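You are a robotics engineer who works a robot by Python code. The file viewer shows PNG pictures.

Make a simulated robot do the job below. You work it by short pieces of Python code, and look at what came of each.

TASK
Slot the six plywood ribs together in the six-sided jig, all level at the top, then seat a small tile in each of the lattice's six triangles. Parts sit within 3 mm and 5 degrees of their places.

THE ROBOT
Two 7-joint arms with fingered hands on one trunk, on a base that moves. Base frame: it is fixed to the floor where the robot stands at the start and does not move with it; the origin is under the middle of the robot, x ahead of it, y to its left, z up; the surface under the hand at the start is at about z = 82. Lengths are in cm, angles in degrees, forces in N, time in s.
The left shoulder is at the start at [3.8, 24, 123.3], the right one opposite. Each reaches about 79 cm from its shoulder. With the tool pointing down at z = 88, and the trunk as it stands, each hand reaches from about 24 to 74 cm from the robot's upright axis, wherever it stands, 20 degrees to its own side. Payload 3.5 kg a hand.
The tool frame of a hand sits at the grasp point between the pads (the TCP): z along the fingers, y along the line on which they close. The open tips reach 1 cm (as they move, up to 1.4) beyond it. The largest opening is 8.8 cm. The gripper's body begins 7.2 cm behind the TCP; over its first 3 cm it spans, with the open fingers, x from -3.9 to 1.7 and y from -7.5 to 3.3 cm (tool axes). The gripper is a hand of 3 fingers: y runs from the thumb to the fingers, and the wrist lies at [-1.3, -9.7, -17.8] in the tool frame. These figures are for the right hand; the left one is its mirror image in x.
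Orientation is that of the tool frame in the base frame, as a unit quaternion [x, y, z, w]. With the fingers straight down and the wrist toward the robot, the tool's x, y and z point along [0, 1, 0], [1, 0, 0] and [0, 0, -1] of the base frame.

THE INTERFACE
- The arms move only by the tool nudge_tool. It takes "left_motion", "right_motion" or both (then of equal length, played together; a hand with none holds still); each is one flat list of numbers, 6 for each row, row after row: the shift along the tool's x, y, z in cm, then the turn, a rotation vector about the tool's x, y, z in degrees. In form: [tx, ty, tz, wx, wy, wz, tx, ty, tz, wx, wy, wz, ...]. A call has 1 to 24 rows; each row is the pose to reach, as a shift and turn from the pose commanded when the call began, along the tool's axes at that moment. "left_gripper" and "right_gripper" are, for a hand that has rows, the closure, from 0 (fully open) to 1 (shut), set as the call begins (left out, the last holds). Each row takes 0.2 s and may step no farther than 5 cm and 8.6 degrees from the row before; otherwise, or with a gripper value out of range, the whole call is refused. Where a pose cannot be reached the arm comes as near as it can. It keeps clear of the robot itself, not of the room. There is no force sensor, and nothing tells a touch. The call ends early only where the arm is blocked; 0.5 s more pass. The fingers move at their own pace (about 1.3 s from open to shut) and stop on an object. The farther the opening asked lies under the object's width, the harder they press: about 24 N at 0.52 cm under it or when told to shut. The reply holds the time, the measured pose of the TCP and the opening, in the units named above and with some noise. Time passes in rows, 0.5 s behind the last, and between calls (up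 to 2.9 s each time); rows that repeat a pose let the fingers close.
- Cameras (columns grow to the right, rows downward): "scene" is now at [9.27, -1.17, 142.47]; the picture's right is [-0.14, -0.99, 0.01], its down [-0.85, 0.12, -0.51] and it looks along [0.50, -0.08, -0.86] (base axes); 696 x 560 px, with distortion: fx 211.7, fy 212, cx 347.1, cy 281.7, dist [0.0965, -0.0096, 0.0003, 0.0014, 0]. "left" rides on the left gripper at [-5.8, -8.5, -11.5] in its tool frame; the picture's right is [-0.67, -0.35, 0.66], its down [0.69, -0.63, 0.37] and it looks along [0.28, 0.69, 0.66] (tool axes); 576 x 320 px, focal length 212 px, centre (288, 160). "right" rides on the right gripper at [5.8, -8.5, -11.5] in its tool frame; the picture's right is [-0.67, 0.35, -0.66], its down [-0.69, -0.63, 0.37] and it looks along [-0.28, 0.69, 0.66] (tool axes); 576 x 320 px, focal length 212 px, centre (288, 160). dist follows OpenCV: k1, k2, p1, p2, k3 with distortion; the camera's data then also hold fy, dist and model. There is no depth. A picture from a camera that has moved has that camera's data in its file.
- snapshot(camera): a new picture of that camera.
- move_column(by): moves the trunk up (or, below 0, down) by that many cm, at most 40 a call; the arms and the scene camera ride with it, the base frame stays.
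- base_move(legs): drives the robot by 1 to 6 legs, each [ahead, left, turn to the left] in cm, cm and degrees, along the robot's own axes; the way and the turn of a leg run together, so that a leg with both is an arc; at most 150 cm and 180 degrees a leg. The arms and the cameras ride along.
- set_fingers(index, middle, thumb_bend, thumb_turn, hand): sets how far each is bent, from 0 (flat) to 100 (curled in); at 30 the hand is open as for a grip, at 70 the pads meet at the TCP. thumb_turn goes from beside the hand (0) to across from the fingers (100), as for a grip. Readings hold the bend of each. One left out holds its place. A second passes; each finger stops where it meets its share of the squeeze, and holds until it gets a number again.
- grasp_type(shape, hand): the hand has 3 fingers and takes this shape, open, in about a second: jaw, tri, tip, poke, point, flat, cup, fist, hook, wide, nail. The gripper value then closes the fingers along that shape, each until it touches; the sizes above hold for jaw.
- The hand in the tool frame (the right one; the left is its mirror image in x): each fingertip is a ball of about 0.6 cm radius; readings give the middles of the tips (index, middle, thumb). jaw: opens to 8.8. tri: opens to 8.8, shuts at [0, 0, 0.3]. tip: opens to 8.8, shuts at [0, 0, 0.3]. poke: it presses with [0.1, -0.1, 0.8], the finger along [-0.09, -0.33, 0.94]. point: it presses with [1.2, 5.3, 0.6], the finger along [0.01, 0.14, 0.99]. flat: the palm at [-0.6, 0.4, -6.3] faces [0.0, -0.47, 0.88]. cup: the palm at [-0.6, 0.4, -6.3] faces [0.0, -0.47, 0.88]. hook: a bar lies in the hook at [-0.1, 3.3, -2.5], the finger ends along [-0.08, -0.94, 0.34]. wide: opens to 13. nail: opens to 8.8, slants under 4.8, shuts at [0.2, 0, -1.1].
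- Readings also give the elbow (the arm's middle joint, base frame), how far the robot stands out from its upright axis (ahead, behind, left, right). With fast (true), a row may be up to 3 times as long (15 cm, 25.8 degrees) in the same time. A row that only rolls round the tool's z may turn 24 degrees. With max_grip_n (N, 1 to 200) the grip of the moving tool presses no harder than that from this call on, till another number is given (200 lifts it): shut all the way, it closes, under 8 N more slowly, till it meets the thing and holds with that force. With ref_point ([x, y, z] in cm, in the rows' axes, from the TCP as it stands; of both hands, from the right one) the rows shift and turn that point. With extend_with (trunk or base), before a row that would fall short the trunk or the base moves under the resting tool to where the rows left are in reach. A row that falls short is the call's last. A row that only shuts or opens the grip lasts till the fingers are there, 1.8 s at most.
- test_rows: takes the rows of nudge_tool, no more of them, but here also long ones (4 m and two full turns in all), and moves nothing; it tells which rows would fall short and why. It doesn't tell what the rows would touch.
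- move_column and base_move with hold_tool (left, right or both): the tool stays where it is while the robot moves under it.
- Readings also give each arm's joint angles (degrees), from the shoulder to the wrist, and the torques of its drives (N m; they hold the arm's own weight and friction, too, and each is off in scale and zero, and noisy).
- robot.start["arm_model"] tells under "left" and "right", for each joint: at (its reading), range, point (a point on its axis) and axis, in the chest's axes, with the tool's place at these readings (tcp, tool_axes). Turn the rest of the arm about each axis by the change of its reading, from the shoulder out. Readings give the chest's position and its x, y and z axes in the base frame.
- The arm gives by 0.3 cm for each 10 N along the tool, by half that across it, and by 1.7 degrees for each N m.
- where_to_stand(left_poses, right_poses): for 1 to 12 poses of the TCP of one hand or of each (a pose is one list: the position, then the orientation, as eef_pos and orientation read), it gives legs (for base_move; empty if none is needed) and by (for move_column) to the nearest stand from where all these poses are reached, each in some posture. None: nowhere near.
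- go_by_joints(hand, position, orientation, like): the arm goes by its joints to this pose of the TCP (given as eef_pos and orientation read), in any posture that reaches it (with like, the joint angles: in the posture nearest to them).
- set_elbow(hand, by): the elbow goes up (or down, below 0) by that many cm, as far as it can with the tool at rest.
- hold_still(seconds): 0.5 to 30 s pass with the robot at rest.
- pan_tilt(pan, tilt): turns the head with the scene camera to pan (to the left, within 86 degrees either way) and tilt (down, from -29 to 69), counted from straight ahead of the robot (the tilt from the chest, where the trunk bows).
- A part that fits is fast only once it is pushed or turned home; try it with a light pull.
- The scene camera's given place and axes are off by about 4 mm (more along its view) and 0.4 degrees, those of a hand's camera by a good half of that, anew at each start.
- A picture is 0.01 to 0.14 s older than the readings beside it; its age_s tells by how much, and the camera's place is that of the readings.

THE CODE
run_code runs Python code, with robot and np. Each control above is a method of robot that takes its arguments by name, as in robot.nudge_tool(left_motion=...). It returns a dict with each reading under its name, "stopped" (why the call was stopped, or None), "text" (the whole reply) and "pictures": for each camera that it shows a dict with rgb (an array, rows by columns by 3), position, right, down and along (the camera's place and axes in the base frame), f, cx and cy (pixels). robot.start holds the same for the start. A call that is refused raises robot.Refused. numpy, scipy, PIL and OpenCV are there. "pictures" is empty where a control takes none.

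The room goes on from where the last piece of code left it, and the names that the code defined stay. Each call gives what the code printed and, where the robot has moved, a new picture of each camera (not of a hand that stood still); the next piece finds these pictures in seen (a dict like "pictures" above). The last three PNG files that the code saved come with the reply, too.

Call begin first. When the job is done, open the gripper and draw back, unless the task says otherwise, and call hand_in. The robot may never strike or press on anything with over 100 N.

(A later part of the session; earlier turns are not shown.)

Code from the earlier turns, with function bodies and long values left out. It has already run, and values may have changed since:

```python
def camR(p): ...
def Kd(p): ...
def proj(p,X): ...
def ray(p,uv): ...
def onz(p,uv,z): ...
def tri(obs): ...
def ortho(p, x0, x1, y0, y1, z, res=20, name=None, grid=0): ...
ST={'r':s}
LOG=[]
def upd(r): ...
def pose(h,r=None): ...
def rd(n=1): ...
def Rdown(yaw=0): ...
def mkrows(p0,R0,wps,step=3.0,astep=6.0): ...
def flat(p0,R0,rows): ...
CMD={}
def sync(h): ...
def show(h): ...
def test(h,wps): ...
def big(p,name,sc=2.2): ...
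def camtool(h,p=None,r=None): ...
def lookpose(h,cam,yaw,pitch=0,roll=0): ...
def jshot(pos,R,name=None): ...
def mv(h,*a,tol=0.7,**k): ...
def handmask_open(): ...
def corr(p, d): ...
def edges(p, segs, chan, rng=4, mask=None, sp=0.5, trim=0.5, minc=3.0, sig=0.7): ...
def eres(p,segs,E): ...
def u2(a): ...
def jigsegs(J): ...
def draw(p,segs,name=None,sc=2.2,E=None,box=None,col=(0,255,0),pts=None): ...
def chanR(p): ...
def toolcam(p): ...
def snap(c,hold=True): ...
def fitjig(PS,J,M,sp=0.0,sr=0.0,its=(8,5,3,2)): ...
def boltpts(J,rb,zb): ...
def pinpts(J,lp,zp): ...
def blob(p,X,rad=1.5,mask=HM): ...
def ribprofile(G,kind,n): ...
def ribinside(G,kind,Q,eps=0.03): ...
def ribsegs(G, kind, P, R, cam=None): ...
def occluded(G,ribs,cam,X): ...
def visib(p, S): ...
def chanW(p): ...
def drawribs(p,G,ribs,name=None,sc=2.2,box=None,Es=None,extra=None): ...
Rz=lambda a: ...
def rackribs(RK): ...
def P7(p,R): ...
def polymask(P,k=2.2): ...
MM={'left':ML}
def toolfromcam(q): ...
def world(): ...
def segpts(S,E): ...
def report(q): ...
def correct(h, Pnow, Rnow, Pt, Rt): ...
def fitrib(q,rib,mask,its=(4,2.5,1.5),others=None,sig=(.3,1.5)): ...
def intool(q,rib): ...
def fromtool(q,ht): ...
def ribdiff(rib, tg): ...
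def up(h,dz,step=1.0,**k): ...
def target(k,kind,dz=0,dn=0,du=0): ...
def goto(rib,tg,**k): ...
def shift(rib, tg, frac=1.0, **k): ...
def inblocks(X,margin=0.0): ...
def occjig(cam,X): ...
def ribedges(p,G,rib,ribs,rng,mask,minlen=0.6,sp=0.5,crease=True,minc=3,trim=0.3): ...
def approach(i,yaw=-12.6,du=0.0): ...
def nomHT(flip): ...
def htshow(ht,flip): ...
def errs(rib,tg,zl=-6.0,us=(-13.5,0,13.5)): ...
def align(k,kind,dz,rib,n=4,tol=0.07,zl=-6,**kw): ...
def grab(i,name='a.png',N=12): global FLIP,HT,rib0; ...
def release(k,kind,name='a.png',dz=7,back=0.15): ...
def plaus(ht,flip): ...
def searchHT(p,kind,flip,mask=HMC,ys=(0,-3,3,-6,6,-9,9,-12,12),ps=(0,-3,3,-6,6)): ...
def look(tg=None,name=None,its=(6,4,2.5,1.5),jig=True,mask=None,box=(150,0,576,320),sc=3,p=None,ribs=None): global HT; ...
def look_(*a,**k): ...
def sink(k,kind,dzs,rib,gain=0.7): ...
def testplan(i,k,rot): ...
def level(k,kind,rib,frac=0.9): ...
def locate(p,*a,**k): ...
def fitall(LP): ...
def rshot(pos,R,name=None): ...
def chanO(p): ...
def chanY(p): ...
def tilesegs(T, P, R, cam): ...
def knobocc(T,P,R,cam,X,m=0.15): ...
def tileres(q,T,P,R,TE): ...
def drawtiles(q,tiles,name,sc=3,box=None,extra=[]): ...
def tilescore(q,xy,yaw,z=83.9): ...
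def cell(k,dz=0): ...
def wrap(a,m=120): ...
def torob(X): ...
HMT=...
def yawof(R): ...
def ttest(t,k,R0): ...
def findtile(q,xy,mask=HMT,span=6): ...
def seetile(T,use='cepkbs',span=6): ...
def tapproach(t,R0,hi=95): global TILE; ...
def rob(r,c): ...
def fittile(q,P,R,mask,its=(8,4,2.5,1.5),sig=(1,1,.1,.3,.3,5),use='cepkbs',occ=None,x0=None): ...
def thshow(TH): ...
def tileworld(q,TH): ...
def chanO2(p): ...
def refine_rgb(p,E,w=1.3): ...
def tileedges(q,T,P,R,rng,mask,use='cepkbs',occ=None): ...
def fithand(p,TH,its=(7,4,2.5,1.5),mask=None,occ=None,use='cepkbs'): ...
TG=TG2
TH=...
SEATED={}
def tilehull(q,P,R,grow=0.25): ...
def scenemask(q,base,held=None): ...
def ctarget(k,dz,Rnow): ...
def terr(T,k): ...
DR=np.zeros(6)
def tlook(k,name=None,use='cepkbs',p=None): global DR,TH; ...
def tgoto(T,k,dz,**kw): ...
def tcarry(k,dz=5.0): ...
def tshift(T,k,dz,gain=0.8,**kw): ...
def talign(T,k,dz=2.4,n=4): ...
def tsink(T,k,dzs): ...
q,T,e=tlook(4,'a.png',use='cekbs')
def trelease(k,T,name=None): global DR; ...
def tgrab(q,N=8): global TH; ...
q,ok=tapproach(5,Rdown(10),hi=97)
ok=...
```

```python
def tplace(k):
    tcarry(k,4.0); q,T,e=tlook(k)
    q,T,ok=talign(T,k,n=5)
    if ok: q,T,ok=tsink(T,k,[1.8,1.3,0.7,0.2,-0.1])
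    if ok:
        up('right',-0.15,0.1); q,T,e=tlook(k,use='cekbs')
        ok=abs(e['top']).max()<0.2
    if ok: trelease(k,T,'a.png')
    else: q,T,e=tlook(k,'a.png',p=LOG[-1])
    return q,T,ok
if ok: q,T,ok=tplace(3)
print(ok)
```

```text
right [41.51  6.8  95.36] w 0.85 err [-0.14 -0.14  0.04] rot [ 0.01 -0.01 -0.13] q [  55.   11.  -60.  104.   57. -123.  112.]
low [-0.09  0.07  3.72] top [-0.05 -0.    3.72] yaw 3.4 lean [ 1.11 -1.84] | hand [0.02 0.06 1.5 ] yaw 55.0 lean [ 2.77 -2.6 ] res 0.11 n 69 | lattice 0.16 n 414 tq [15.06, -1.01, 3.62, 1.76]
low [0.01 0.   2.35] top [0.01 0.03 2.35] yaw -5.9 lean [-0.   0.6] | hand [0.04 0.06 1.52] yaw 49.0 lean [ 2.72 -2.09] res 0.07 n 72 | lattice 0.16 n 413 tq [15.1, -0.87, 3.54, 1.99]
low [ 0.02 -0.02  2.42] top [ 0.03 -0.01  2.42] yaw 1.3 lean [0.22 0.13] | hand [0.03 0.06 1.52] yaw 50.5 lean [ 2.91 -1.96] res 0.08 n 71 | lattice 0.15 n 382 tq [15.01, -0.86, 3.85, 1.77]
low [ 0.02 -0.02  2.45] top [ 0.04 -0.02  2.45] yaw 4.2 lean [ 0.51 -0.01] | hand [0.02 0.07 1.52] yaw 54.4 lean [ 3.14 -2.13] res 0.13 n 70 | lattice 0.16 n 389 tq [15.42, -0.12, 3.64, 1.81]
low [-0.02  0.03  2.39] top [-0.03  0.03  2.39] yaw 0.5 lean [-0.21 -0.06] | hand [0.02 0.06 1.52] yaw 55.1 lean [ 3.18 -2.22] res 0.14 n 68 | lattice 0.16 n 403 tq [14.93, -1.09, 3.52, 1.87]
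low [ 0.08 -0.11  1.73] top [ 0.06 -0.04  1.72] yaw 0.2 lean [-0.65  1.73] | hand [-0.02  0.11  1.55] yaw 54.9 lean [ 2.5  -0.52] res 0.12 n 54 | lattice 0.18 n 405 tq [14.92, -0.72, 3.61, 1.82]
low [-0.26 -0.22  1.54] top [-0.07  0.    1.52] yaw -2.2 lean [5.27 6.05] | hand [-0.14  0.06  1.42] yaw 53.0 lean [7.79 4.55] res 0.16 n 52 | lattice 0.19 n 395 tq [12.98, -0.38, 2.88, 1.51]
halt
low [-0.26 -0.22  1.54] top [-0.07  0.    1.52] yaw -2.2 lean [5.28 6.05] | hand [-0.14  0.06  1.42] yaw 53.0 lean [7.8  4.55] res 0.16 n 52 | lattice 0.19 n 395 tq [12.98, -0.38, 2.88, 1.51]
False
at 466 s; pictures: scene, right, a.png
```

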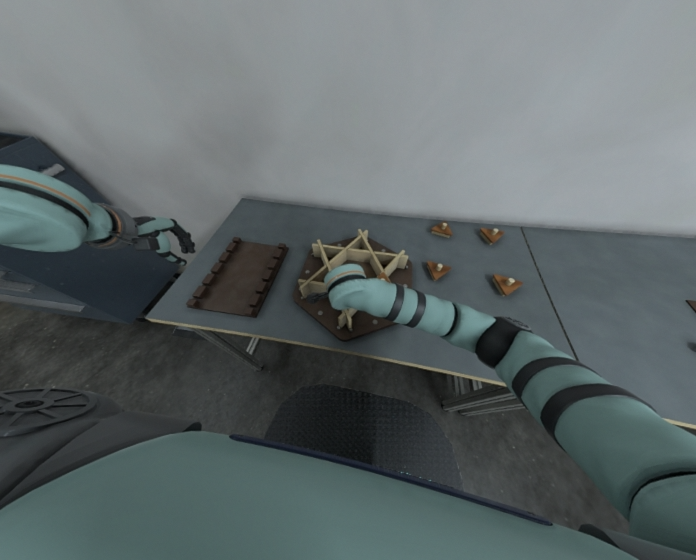

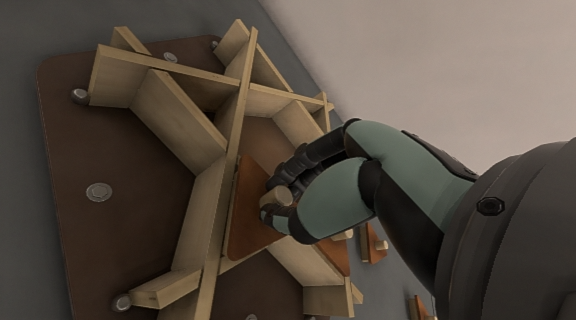

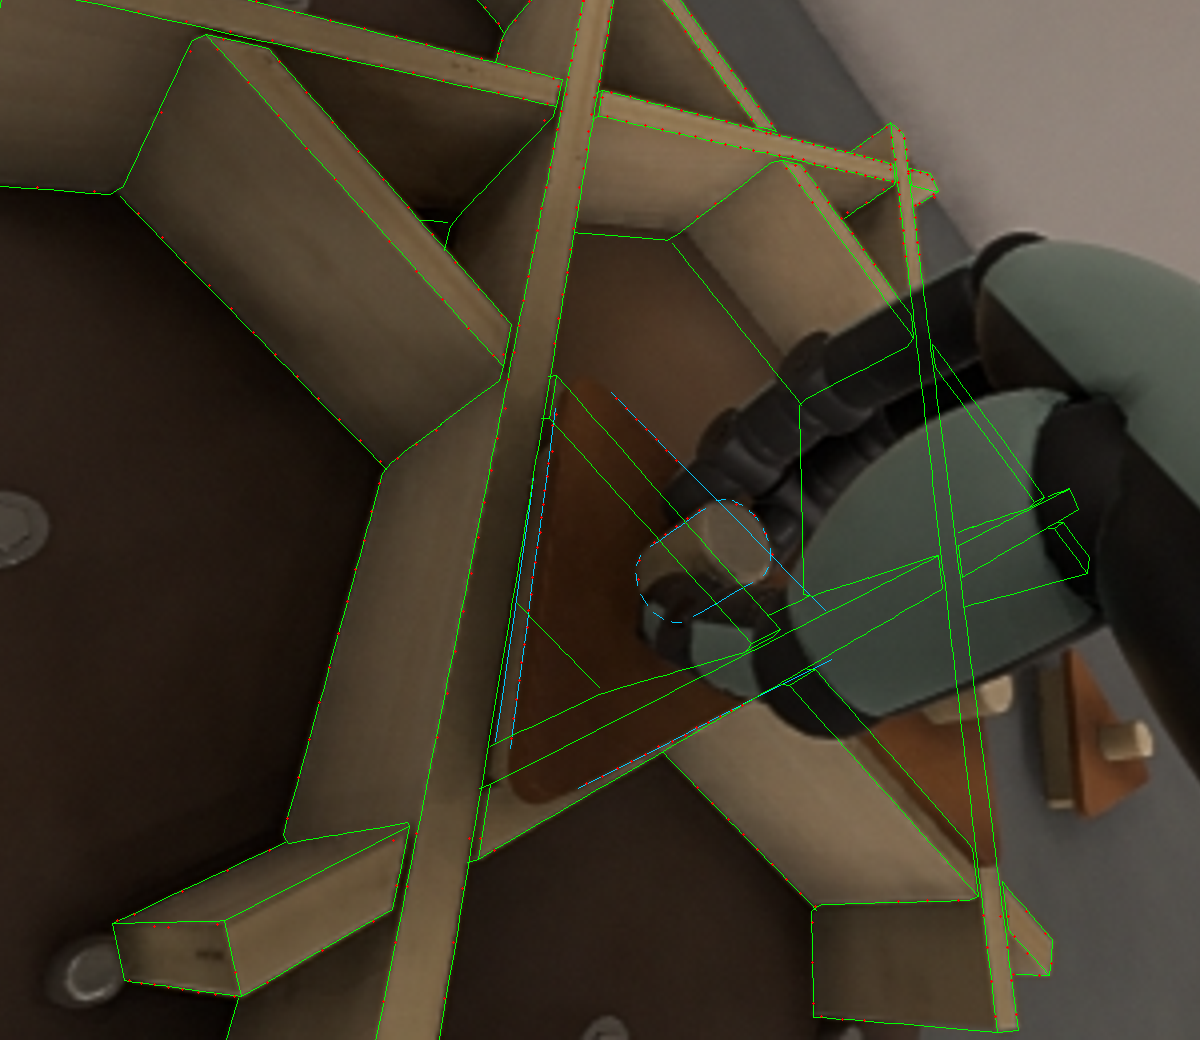

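```python
up('right',1.4,0.3); q,T,e=tlook(3)
mv('right',hold=1,max_grip_n=6,quiet=True)
for i in range(3):
    q,T,e=tlook(3); print(ST['r']['right_width'],ST['r']['right_fingertips'])
q,T,e=tlook(3,'a.png',p=LOG[-1])
```

```text
right [41.52  6.9  94.37] w 0.97 err [-0.03 -0.13  0.01] rot [-0.05  0.07 -0.1 ] q [  54.    9.  -61.  102.   54. -125.  116.]
low [-0.07 -0.1   2.75] top [-0.11 -0.05  2.75] yaw 0.7 lean [-0.99  1.26] | hand [-0.06  0.06  1.48] yaw 55.3 lean [ 2.22 -0.97] res 0.13 n 70 | lattice 0.18 n 421 tq [14.72, -1.03, 3.54, 1.71]
low [-0.17 -0.08  2.72] top [-0.13 -0.05  2.72] yaw -0.8 lean [1.01 0.84] | hand [-0.07  0.03  1.52] yaw 53.9 lean [ 4.26 -1.14] res 0.11 n 70 | lattice 0.17 n 422 tq [14.75, -0.63, 3.57, 1.81]
0.94 [[0.71, 0.89, 0.24], [-0.75, 0.93, 0.36], [-0.02, -1.18, 0.25]]
low [-0.18 -0.08  2.73] top [-0.14 -0.05  2.72] yaw -0.7 lean [0.95 0.83] | hand [-0.06  0.02  1.51] yaw 54.0 lean [ 4.2  -1.16] res 0.13 n 70 | lattice 0.17 n 422 tq [14.58, -0.71, 3.49, 1.85]
0.94 [[0.71, 0.89, 0.24], [-0.75, 0.93, 0.36], [-0.02, -1.18, 0.25]]
low [-0.18 -0.08  2.73] top [-0.14 -0.05  2.73] yaw -0.7 lean [0.89 0.81] | hand [-0.06  0.02  1.5 ] yaw 54.0 lean [ 4.15 -1.19] res 0.14 n 70 | lattice 0.18 n 424 tq [14.79, -0.72, 3.51, 1.78]
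0.94 [[0.71, 0.89, 0.24], [-0.75, 0.93, 0.36], [-0.02, -1.18, 0.25]]
low [-0.18 -0.08  2.73] top [-0.14 -0.05  2.73] yaw -0.7 lean [0.89 0.81] | hand [-0.06  0.02  1.5 ] yaw 54.0 lean [ 4.15 -1.19] res 0.14 n 70 | lattice 0.18 n 424 tq [14.79, -0.72, 3.51, 1.78]
at 470 s; pictures: scene, right, a.png
```

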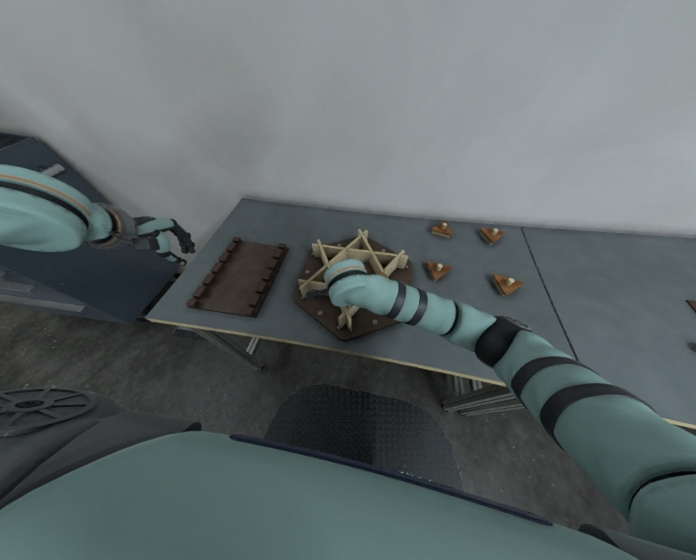

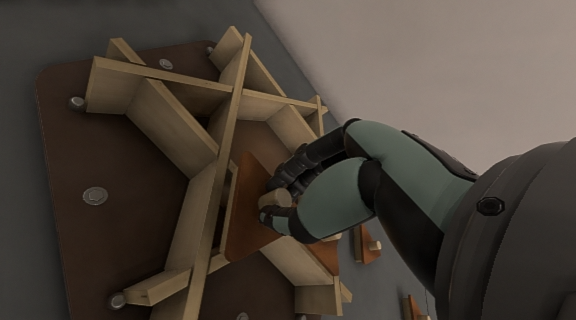

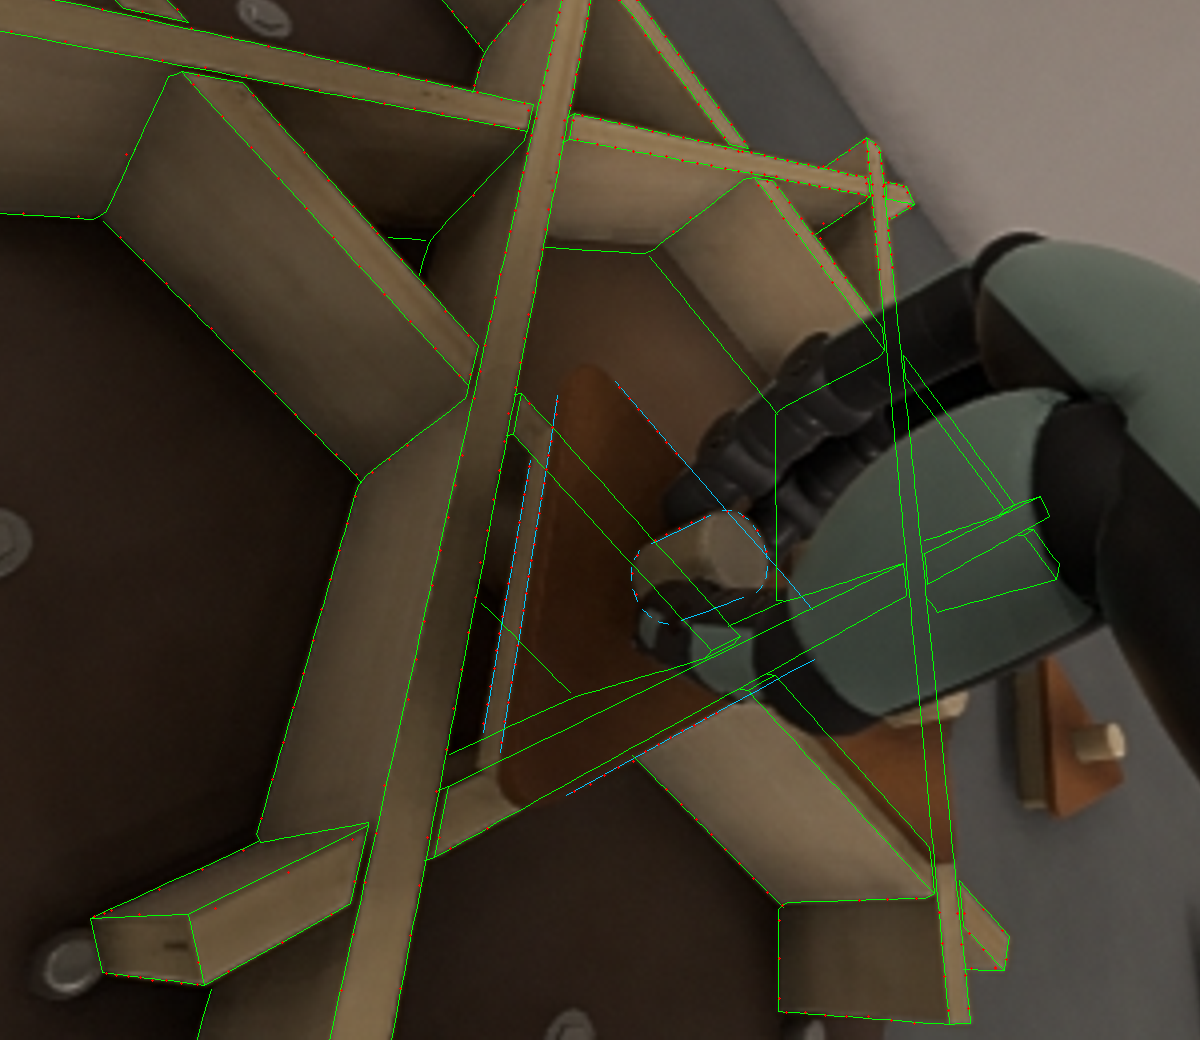

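```python
def talign(T,k,dz=2.1,n=6):
    for i in range(n):
        e=terr(T,k)
        if abs(wrap(e['yaw']))>0.8 or abs(e['lean']).max()>1.5: tgoto(T,k,dz+(0.3 if abs(wrap(e['yaw']))>3 or abs(e['lean']).max()>3 else 0),step=0.5,quiet=True)
        else: tshift(T,k,dz,0.85)
        q,T,e=tlook(k)
        if np.linalg.norm(e['low'][:2])<0.05 and abs(wrap(e['yaw']))<0.9 and abs(e['lean']).max()<1.6: return q,T,True
    return q,T,False
def tsink(T,k,dzs):
    for dz in dzs:
        tshift(T,k,dz,0.0 if dz>0.9 else 0.3); q,T,e=tlook(k,use='cekbs')
        if e['top'][2]-dz>0.3 or abs(e['lean']).max()>4: print('halt'); return q,T,False
    return q,T,True
def tfinish(k,T):
    q,T,ok=talign(T,k)
    if ok: q,T,ok=tsink(T,k,[1.3,0.7,0.2,-0.1])
    if ok:
        up('right',-0.15,0.1); q,T,e=tlook(k,use='cekbs')
        ok=abs(e['top']).max()<0.2
    if ok: trelease(k,T,'a.png')
    else: q,T,e=tlook(k,'a.png',p=LOG[-1])
    return q,T,ok
q,T,ok=tfinish(3,T); print(ok)
```

```text
low [-0.02 -0.01  2.14] top [0.03 0.02 2.14] yaw -1.1 lean [1.37 0.88] | hand [-0.07  0.04  1.53] yaw 53.6 lean [ 4.59 -1.09] res 0.10 n 70 | lattice 0.17 n 398 tq [14.71, -0.6, 3.64, 1.93]
low [-0.01  0.02  2.11] top [-0.    0.01  2.11] yaw 0.0 lean [ 0.31 -0.03] | hand [-0.06  0.03  1.51] yaw 53.7 lean [ 4.56 -1.08] res 0.09 n 70 | lattice 0.17 n 404 tq [14.69, -0.41, 3.49, 1.78]
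low [ 0.08 -0.12  1.26] top [ 0.02 -0.04  1.26] yaw 0.4 lean [-1.41  2.01] | hand [-0.1   0.05  1.53] yaw 54.2 lean [3.04 0.71] res 0.12 n 53 | lattice 0.16 n 392 tq [14.74, -0.63, 3.59, 1.84]
low [-0.   -0.05  0.67] top [-0.06  0.03  0.67] yaw 0.2 lean [-1.55  2.1 ] | hand [-0.08  0.01  1.5 ] yaw 54.0 lean [2.88 0.75] res 0.20 n 53 | lattice 0.17 n 384 tq [14.78, -0.57, 3.57, 1.8]
low [ 0.07 -0.03  0.22] top [0.02 0.05 0.22] yaw 0.3 lean [-1.44  2.16] | hand [-0.09  0.03  1.51] yaw 54.1 lean [2.98 0.87] res 0.12 n 53 | lattice 0.15 n 376 tq [14.73, -0.74, 3.76, 1.87]
low [ 0.01 -0.08 -0.02] top [-0.02 -0.01 -0.02] yaw 0.3 lean [-0.94  1.73] | hand [-0.09  0.03  1.49] yaw 54.1 lean [3.52 0.51] res 0.12 n 53 | lattice 0.16 n 381 tq [13.43, -0.54, 3.19, 1.49]
right [41.47  6.96 91.66] w 0.96 err [-0.11 -0.14  0.27] rot [-0.23  0.11 -0.23] q [  54.   11.  -66.  100.   48. -116.  114.]
low [ 0.03 -0.08 -0.02] top [-0.02 -0.01 -0.03] yaw 0.4 lean [-1.16  1.81] | hand [-0.1   0.04  1.46] yaw 54.1 lean [3.3  0.56] res 0.09 n 53 | lattice 0.16 n 381 tq [12.57, -0.56, 2.66, 1.21]
seated 3 {'top': array([-0.06,  0.01, -0.04]), 'low': array([-0.07,  0.03, -0.04]), 'yaw': np.float64(-0.01742465082329403), 'lean': array([ 0.4 , -0.47])} 0.09328018803553105 75
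True
at 484 s; pictures: scene, right, a.png
```

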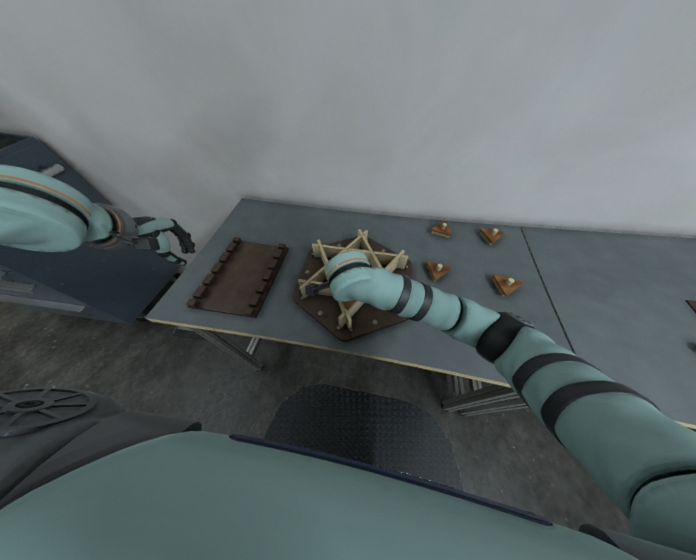

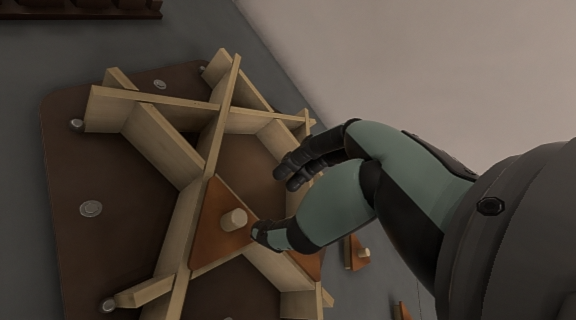

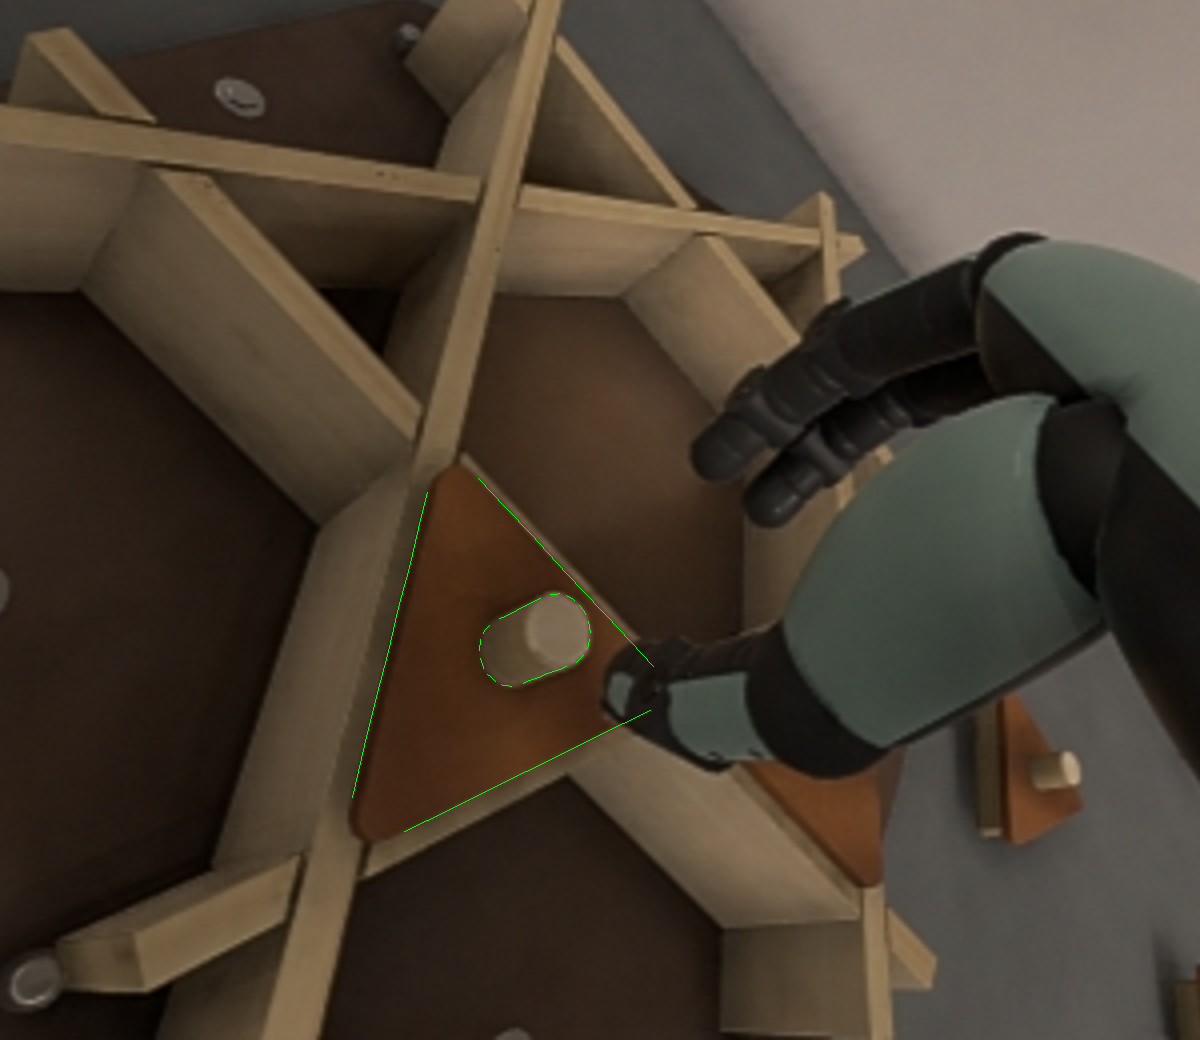

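```python
mv('right',wps=[(CMD['right'][0]+[0,0,6],CMD['right'][1]),([45,-22,104],Rdown(-12))])
print('cabinet foot',onz(seen['scene'],[(135,320)],0))
r=upd(robot.base_move(legs=[[0,0,25],[-1.0,-11.7,0]])); print(r['robot x, y, heading'],r['stands out']); sync('left'); sync('right'); show('right')
rx,ry,hd=r['robot x, y, heading']; print('normal,lateral',np.array([rx,ry,0])@u2(-12.6),np.array([rx,ry,0])@u2(77.4))
for t,k,y in[(2,1,10),(3,2,40),(0,0,-5),(1,5,-10)]:
    print(t,k); ttest(t,k,Rdown(y))
```

```text
right [ 44.93 -22.11 104.04] w 3.39 err [-0.07 -0.11  0.04] rot [-0.07  0.09 -0.18] q [  50.   52.  -35.  113.   77. -107.   87.]
cabinet foot [[ 83.18 153.07   0.  ]]
[0.72, -3.16, 12.5] [56.8, 25.8, 55.4, 50.9]
right [ 55.29 -11.52 103.92] w 3.39 err [0. 0. 0.] rot [0. 0. 0.] q [  50.   52.  -35.  113.   77. -107.   87.]
normal,lateral 1.3919927114089725 -2.9268338339209317
2 1
every row is in reach
right fingertips at the last pose, as now bent (base frame): [[60.8, 14.0, 90.8], [61.5, 12.7, 90.8], [56.7, 11.6, 91.0]]
3 2
every row is in reach
right fingertips at the last pose, as now bent (base frame): [[51.2, 15.3, 90.8], [51.1, 13.8, 90.8], [46.4, 15.0, 91.0]]
0 0
every row is in reach
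right fingertips at the last pose, as now bent (base frame): [[64.2, 3.7, 90.8], [64.5, 2.2, 90.8], [59.7, 2.2, 91.0]]
1 5
every row is in reach
right fingertips at the last pose, as now bent (base frame): [[57.3, -4.5, 90.8], [57.3, -6.0, 90.8], [52.6, -4.9, 91.0]]
at 491 s; pictures: scene, right, left
```

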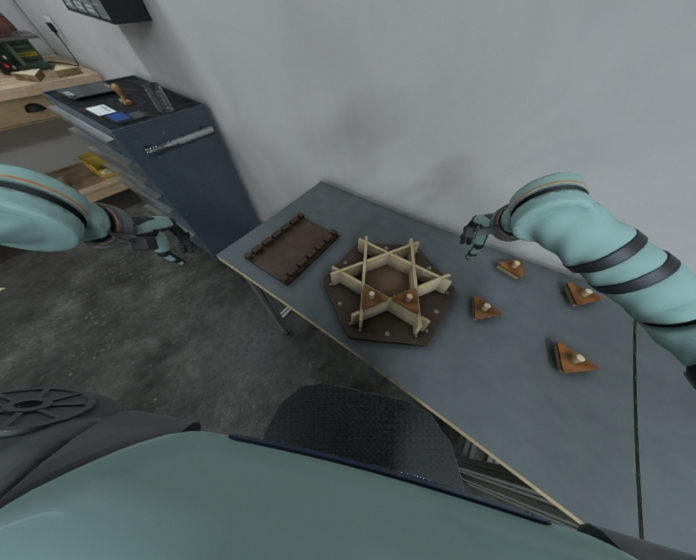

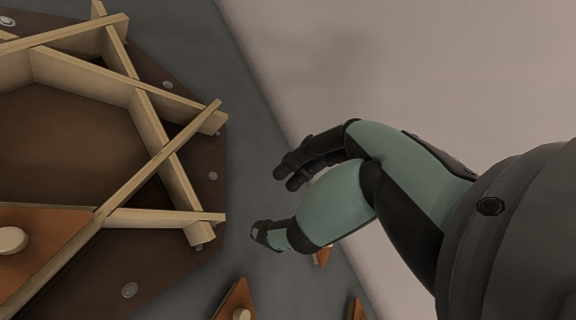

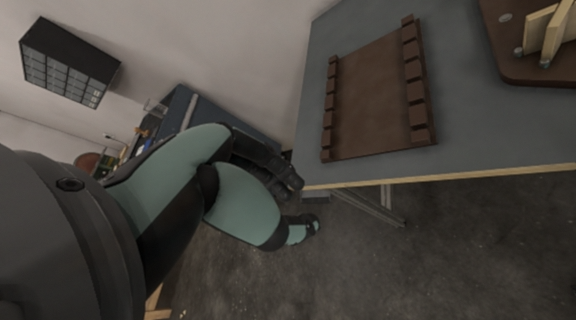

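```python
p=snap('right'); q=locate(p,scenemask(corr(p,MM['right']),HMT),its=(8,5,3,1.5),sig=(.3,.3)); DR=q['D']; print(DR,q['res'],q['position']-corr(p,MM['right'])['position'])
ttest(2,1,Rdown(48))
q,ok=tapproach(2,Rdown(48),hi=97)
if ok: ok=tgrab(q,6)
print(ok)
```

```text
[ 0.01 -0.03  0.18 -0.08  0.04 -0.  ] 0.13556605515383852 [ 0.15 -0.   -0.11]
every row is in reach
right fingertips at the last pose, as now bent (base frame): [[59.5, 14.8, 90.8], [60.8, 14.2, 90.8], [57.7, 10.4, 91.0]]
right [ 54.09 -23.94  91.16] w 3.5 err [0.2  0.31 0.16] rot [-0.19 -0.17 -0.2 ] q [ 20.  59. -19. 101.  87. -67.   6.]
tile [ 54.07 -24.11  84.19] yaw 35.4 res 0.18 n 72 score 25.0 tool-tile [-0.22  0.25  6.9 ]
tile [ 54.19 -24.17  84.2 ] yaw 35.6 res 0.06 n 60 score 22.0 tool-tile [-0.08 -0.04  4.1 ]
tile [ 54.04 -24.22  84.2 ] yaw 35.5 res 0.09 n 66 score 18.0 tool-tile [-0.01  0.03  2.73]
tile [ 54.11 -24.22  84.2 ] yaw 35.3 res 0.06 n 53 score 15.221329986960662 tool-tile [-0.06  0.05  1.45]
right [ 54.17 -24.26  85.72] w 3.5 err [-0.04  0.22  0.2 ] rot [ 0.11  0.15 -0.26] q [ 18.  54. -21.  94.  84. -62.  -2.]
0.83 [[0.68, 0.9, 0.37], [-0.85, 1.08, 0.31], [0.04, -1.21, 0.32]] [-0.14  0.16  1.59] yaw -11.2 lean [0.51 0.43] 0.057552589588841185 73
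0.98 [[0.68, 0.9, 0.37], [-0.85, 1.08, 0.31], [-0.05, -1.25, 0.22]] [-0.2   0.12  1.57] yaw -9.3 lean [3.12 1.36] 0.07712973509704357 71
True
at 506 s; pictures: scene, right, b.png
```

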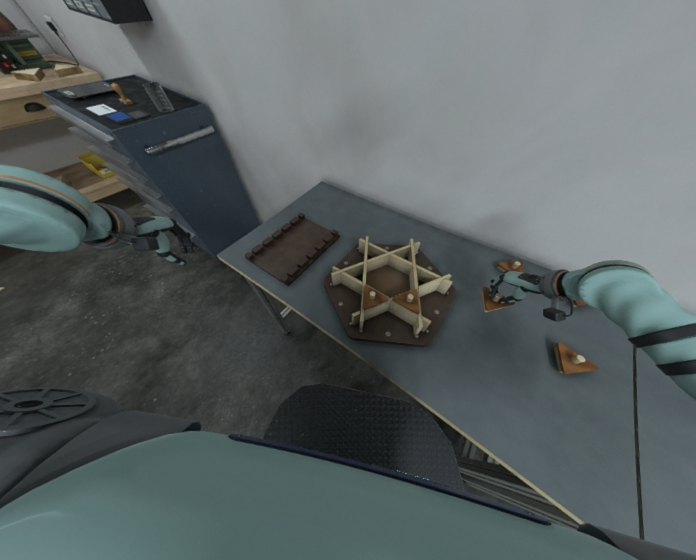

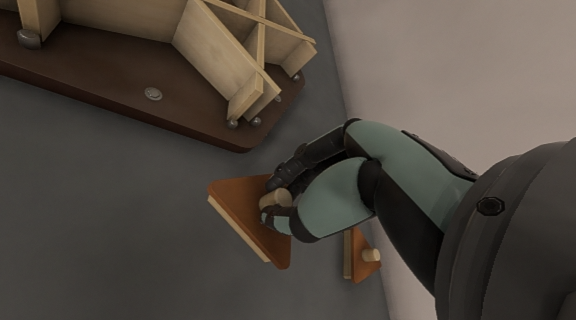

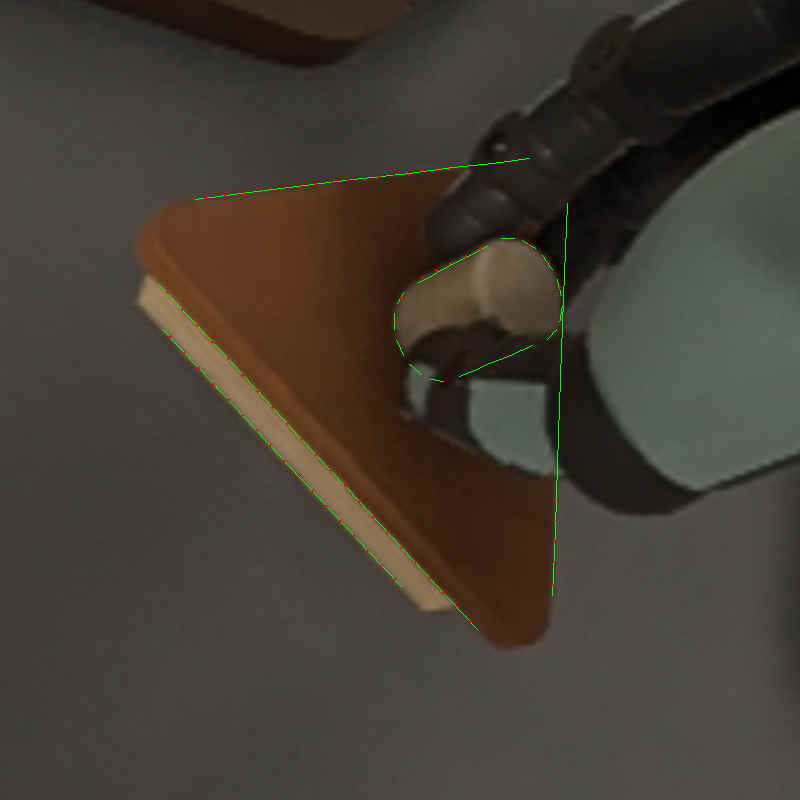

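```python
def tplace(k):
    tcarry(k,4.0); q,T,e=tlook(k); return tfinish(k,T)
q,T,ok=tplace(1); print(ok)
```

```text
right [58.81 12.14 95.48] w 1.06 err [0.04 0.21 0.11] rot [-0.31 -0.12  0.15] q [ 62.  17. -42.  64.  70. -69.  19.]
low [ 0.16 -0.02  3.82] top [ 0.12 -0.06  3.82] yaw -1.3 lean [-0.85 -1.06] | hand [-0.17  0.08  1.51] yaw -10.9 lean [1.97 1.26] res 0.08 n 72 | lattice 0.28 n 153 tq [20.73, 2.41, 3.39, 2.07]
low [ 0.01 -0.06  2.14] top [ 0.01 -0.06  2.14] yaw 0.5 lean [ 0.06 -0.08] | hand [-0.17  0.07  1.49] yaw -9.9 lean [2.01 1.14] res 0.16 n 72 | lattice 0.30 n 137 tq [20.24, 2.37, 3.14, 1.97]
low [0.03 0.03 2.05] top [0.03 0.02 2.05] yaw 0.5 lean [ 0.03 -0.09] | hand [-0.18  0.07  1.5 ] yaw -9.9 lean [1.98 1.15] res 0.14 n 72 | lattice 0.31 n 138 tq [20.29, 2.83, 3.22, 2.01]
low [0.03 0.01 1.29] top [ 0.02 -0.01  1.29] yaw 0.4 lean [-0.38 -0.41] | hand [-0.19  0.08  1.5 ] yaw -10.0 lean [1.48 1.31] res 0.14 n 54 | lattice 0.30 n 136 tq [20.67, 2.36, 3.29, 2.04]
low [-0.   -0.07  0.76] top [-0.04 -0.08  0.76] yaw 0.1 lean [-0.91 -0.14] | hand [-0.19  0.05  1.47] yaw -10.6 lean [1.24 1.94] res 0.17 n 54 | lattice 0.32 n 130 tq [20.48, 2.28, 3.05, 2.06]
low [0.01 0.01 0.1 ] top [ 0.   -0.01  0.1 ] yaw 0.7 lean [-0.33 -0.46] | hand [-0.21  0.09  1.52] yaw -10.0 lean [1.32 1.26] res 0.10 n 53 | lattice 0.34 n 120 tq [20.62, 2.21, 3.13, 2.16]
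low [ 0.03 -0.02  0.08] top [ 0.02 -0.02  0.08] yaw 0.6 lean [-0.35 -0.  ] | hand [-0.2   0.07  1.47] yaw -10.2 lean [1.67 1.51] res 0.08 n 53 | lattice 0.35 n 123 tq [18.5, 2.44, 2.44, 1.43]
right [58.69 12.22 91.73] w 1.07 err [0.04 0.15 0.36] rot [-0.15 -0.   -0.08] q [ 61.  14. -42.  58.  70. -65.  13.]
low [ 0.04 -0.03  0.09] top [ 0.02 -0.03  0.09] yaw 0.5 lean [-0.5   0.11] | hand [-0.2   0.07  1.45] yaw -10.2 lean [1.68 1.67] res 0.08 n 53 | lattice 0.33 n 121 tq [17.56, 2.17, 2.41, 1.2]
seated 1 {'top': array([ 0.05, -0.02, -0.01]), 'low': array([ 0.03, -0.01, -0.01]), 'yaw': np.float64(0.6183230094958887), 'lean': array([ 0.52, -0.29])} 0.12280988335673494 73
True
at 527 s; pictures: scene, right, a.png
```

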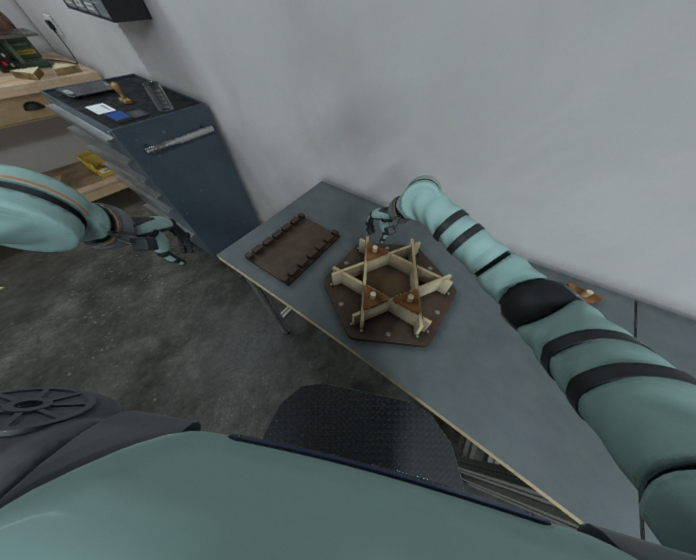

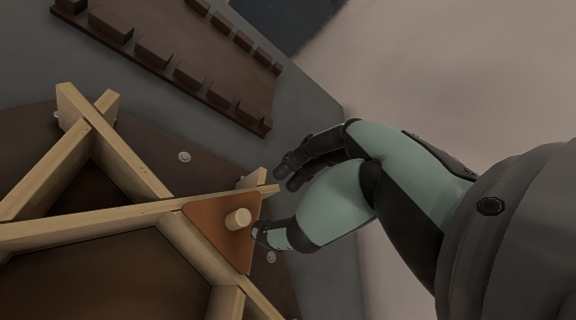

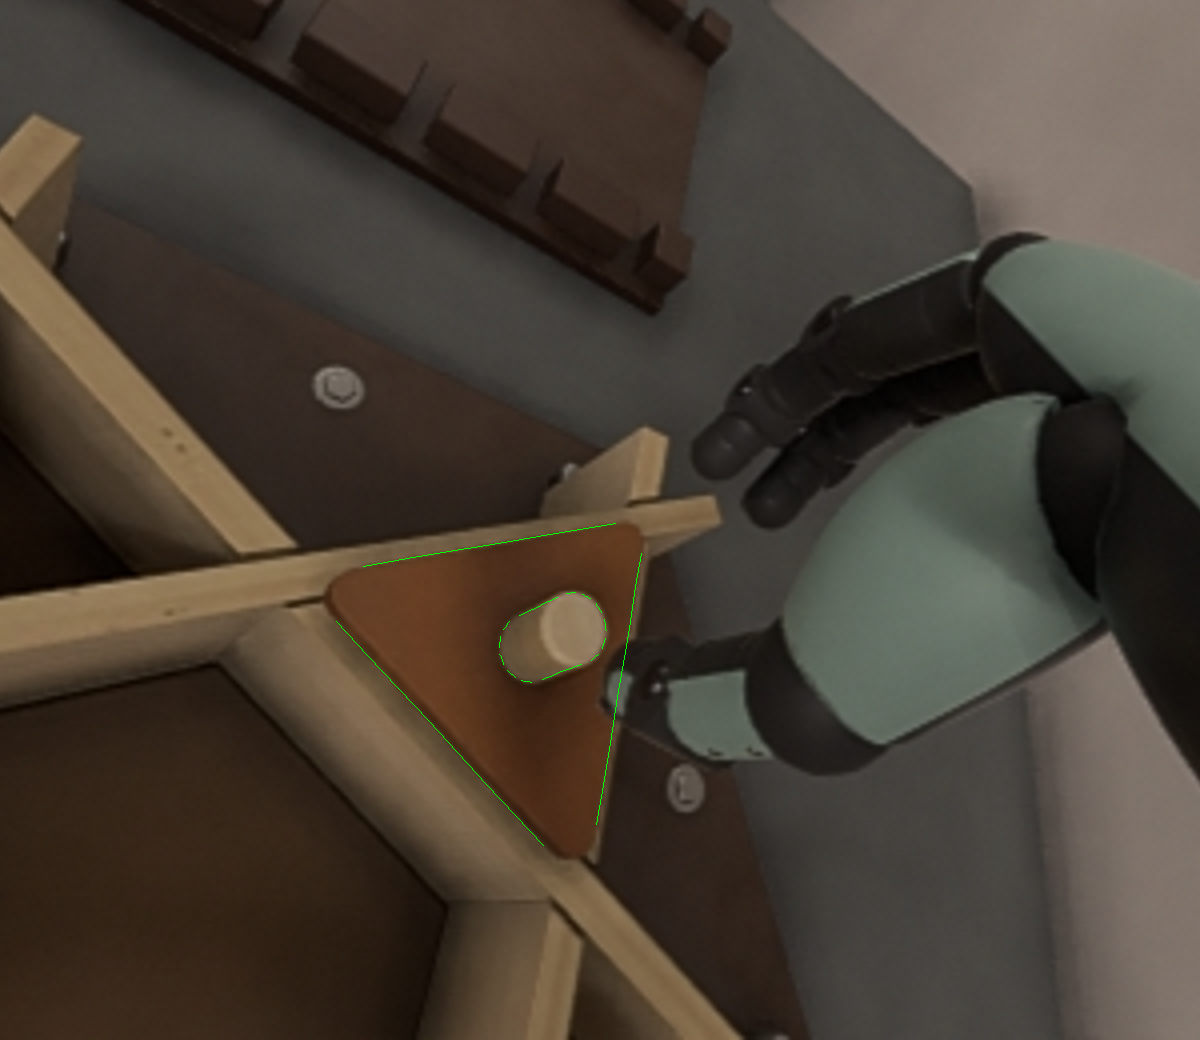

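```python
ttest(3,2,Rdown(45))
q,ok=tapproach(3,Rdown(45),hi=97)
if ok: ok=tgrab(q,6)
if ok: q,T,ok=tplace(2)
print(ok)
```

```text
every row is in reach
right fingertips at the last pose, as now bent (base frame): [[51.1, 15.5, 90.9], [51.1, 14.0, 90.9], [46.4, 14.8, 90.9]]
right [ 47.   -43.52  91.27] w 3.63 err [-0.08  0.15  0.27] rot [-0.06  0.15  0.18] q [-12.  68.   9.  95. 112. -66. -25.]
tile [ 47.21 -43.61  84.2 ] yaw 32.0 res 0.16 n 72 score 24.912645217720254 tool-tile [-0.23  0.22  7.05]
tile [ 47.24 -43.63  84.2 ] yaw 32.2 res 0.09 n 60 score 21.408031731483476 tool-tile [0.04 0.03 3.95]
tile [ 47.01 -43.67  84.2 ] yaw 32.3 res 0.12 n 69 score 18.006749929587556 tool-tile [-0.03 -0.01  2.86]
tile [ 47.14 -43.62  84.2 ] yaw 32.1 res 0.11 n 54 score 15.35441289028876 tool-tile [0.05 0.01 1.34]
right [ 47.2  -43.69  85.63] w 3.63 err [-0.1   0.21  0.24] rot [-0.28  0.26  0.18] q [ -8.  62.   5.  88. 107. -64. -32.]
0.56 [[0.82, 0.82, 0.35], [-0.76, 0.81, 0.34], [0.01, -1.31, 0.23]] [0.03 0.08 1.49] yaw -12.6 lean [ 0.89 -0.46] 0.0666086290954146 75
0.56 [[0.82, 0.82, 0.35], [-0.76, 0.81, 0.34], [-0.13, -1.31, 0.29]] [0.02 0.06 1.47] yaw -12.2 lean [1.82 1.35] 0.06710806723078441 74
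right [48.68 14.65 95.25] w 0.48 err [ 0.12  0.42 -0.09] rot [-0.05  0.16  0.02] q [  60.    5.  -53.   82.   53. -120.  120.]
low [0.05 0.07 3.67] top [0.04 0.06 3.67] yaw 0.6 lean [-0.47 -0.31] | hand [0.01 0.07 1.5 ] yaw -11.6 lean [1.35 1.32] res 0.09 n 71 | lattice 0.18 n 224 tq [17.44, -0.33, 3.39, 1.8]
low [-0.1   0.14  2.12] top [-0.08  0.1   2.12] yaw -2.2 lean [ 0.45 -1.34] | hand [0.06 0.06 1.53] yaw -14.4 lean [2.35 0.26] res 0.11 n 69 | lattice 0.22 n 196 tq [17.34, -0.17, 3.39, 1.9]
low [ 0.01 -0.05  2.09] top [ 0.01 -0.03  2.09] yaw -0.5 lean [0.01 0.57] | hand [0.07 0.04 1.49] yaw -14.7 lean [2.47 0.71] res 0.08 n 68 | lattice 0.19 n 210 tq [17.26, 0.07, 3.44, 1.96]
low [0.01 0.03 2.1 ] top [0.01 0.05 2.1 ] yaw -0.4 lean [0.03 0.45] | hand [0.06 0.04 1.51] yaw -14.6 lean [2.45 0.57] res 0.07 n 70 | lattice 0.21 n 216 tq [17.09, -0.12, 3.41, 1.81]
low [ 0.01 -0.1   1.33] top [-0.05 -0.06  1.33] yaw -0.2 lean [-1.6   1.02] | hand [0.04 0.04 1.51] yaw -14.4 lean [0.81 1.21] res 0.18 n 56 | lattice 0.23 n 200 tq [17.29, -0.18, 3.53, 1.92]
low [ 0.02 -0.01  0.79] top [-0.04  0.04  0.79] yaw -0.3 lean [-1.65  1.25] | hand [ 0.07 -0.01  1.45] yaw -14.5 lean [0.77 1.44] res 0.43 n 53 | lattice 0.21 n 187 tq [17.2, -0.17, 3.4, 1.92]
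low [-0.01  0.06  0.06] top [-0.03  0.05  0.06] yaw 0.1 lean [-0.65 -0.21] | hand [0.05 0.06 1.56] yaw -14.1 lean [ 1.67 -0.04] res 0.12 n 57 | lattice 0.19 n 157 tq [17.08, -0.24, 3.39, 1.84]
low [0.02 0.03 0.02] top [0.01 0.04 0.02] yaw 0.0 lean [-0.33  0.17] | hand [0.05 0.06 1.53] yaw -14.2 lean [1.94 0.38] res 0.13 n 57 | lattice 0.21 n 155 tq [16.49, -0.4, 3.21, 1.69]
right [48.69 14.44 91.72] w 0.38 err [0.11 0.27 0.28] rot [-0.05 -0.04 -0.14] q [  59.    5.  -58.   78.   48. -112.  116.]
low [-0.05  0.05  0.01] top [-0.01  0.04  0.01] yaw 0.2 lean [ 1.01 -0.25] | hand [0.06 0.05 1.49] yaw -14.1 lean [ 3.32 -0.03] res 0.06 n 58 | lattice 0.19 n 151 tq [14.94, -0.09, 2.82, 1.0]
seated 2 {'top': array([0.01, 0.03, 0.02]), 'low': array([0.02, 0.03, 0.02]), 'yaw': np.float64(0.21276363293114287), 'lean': array([-0.15, -0.2 ])} 0.09919658108272512 73
True
at 569 s; pictures: scene, right, b.png, a.png
```

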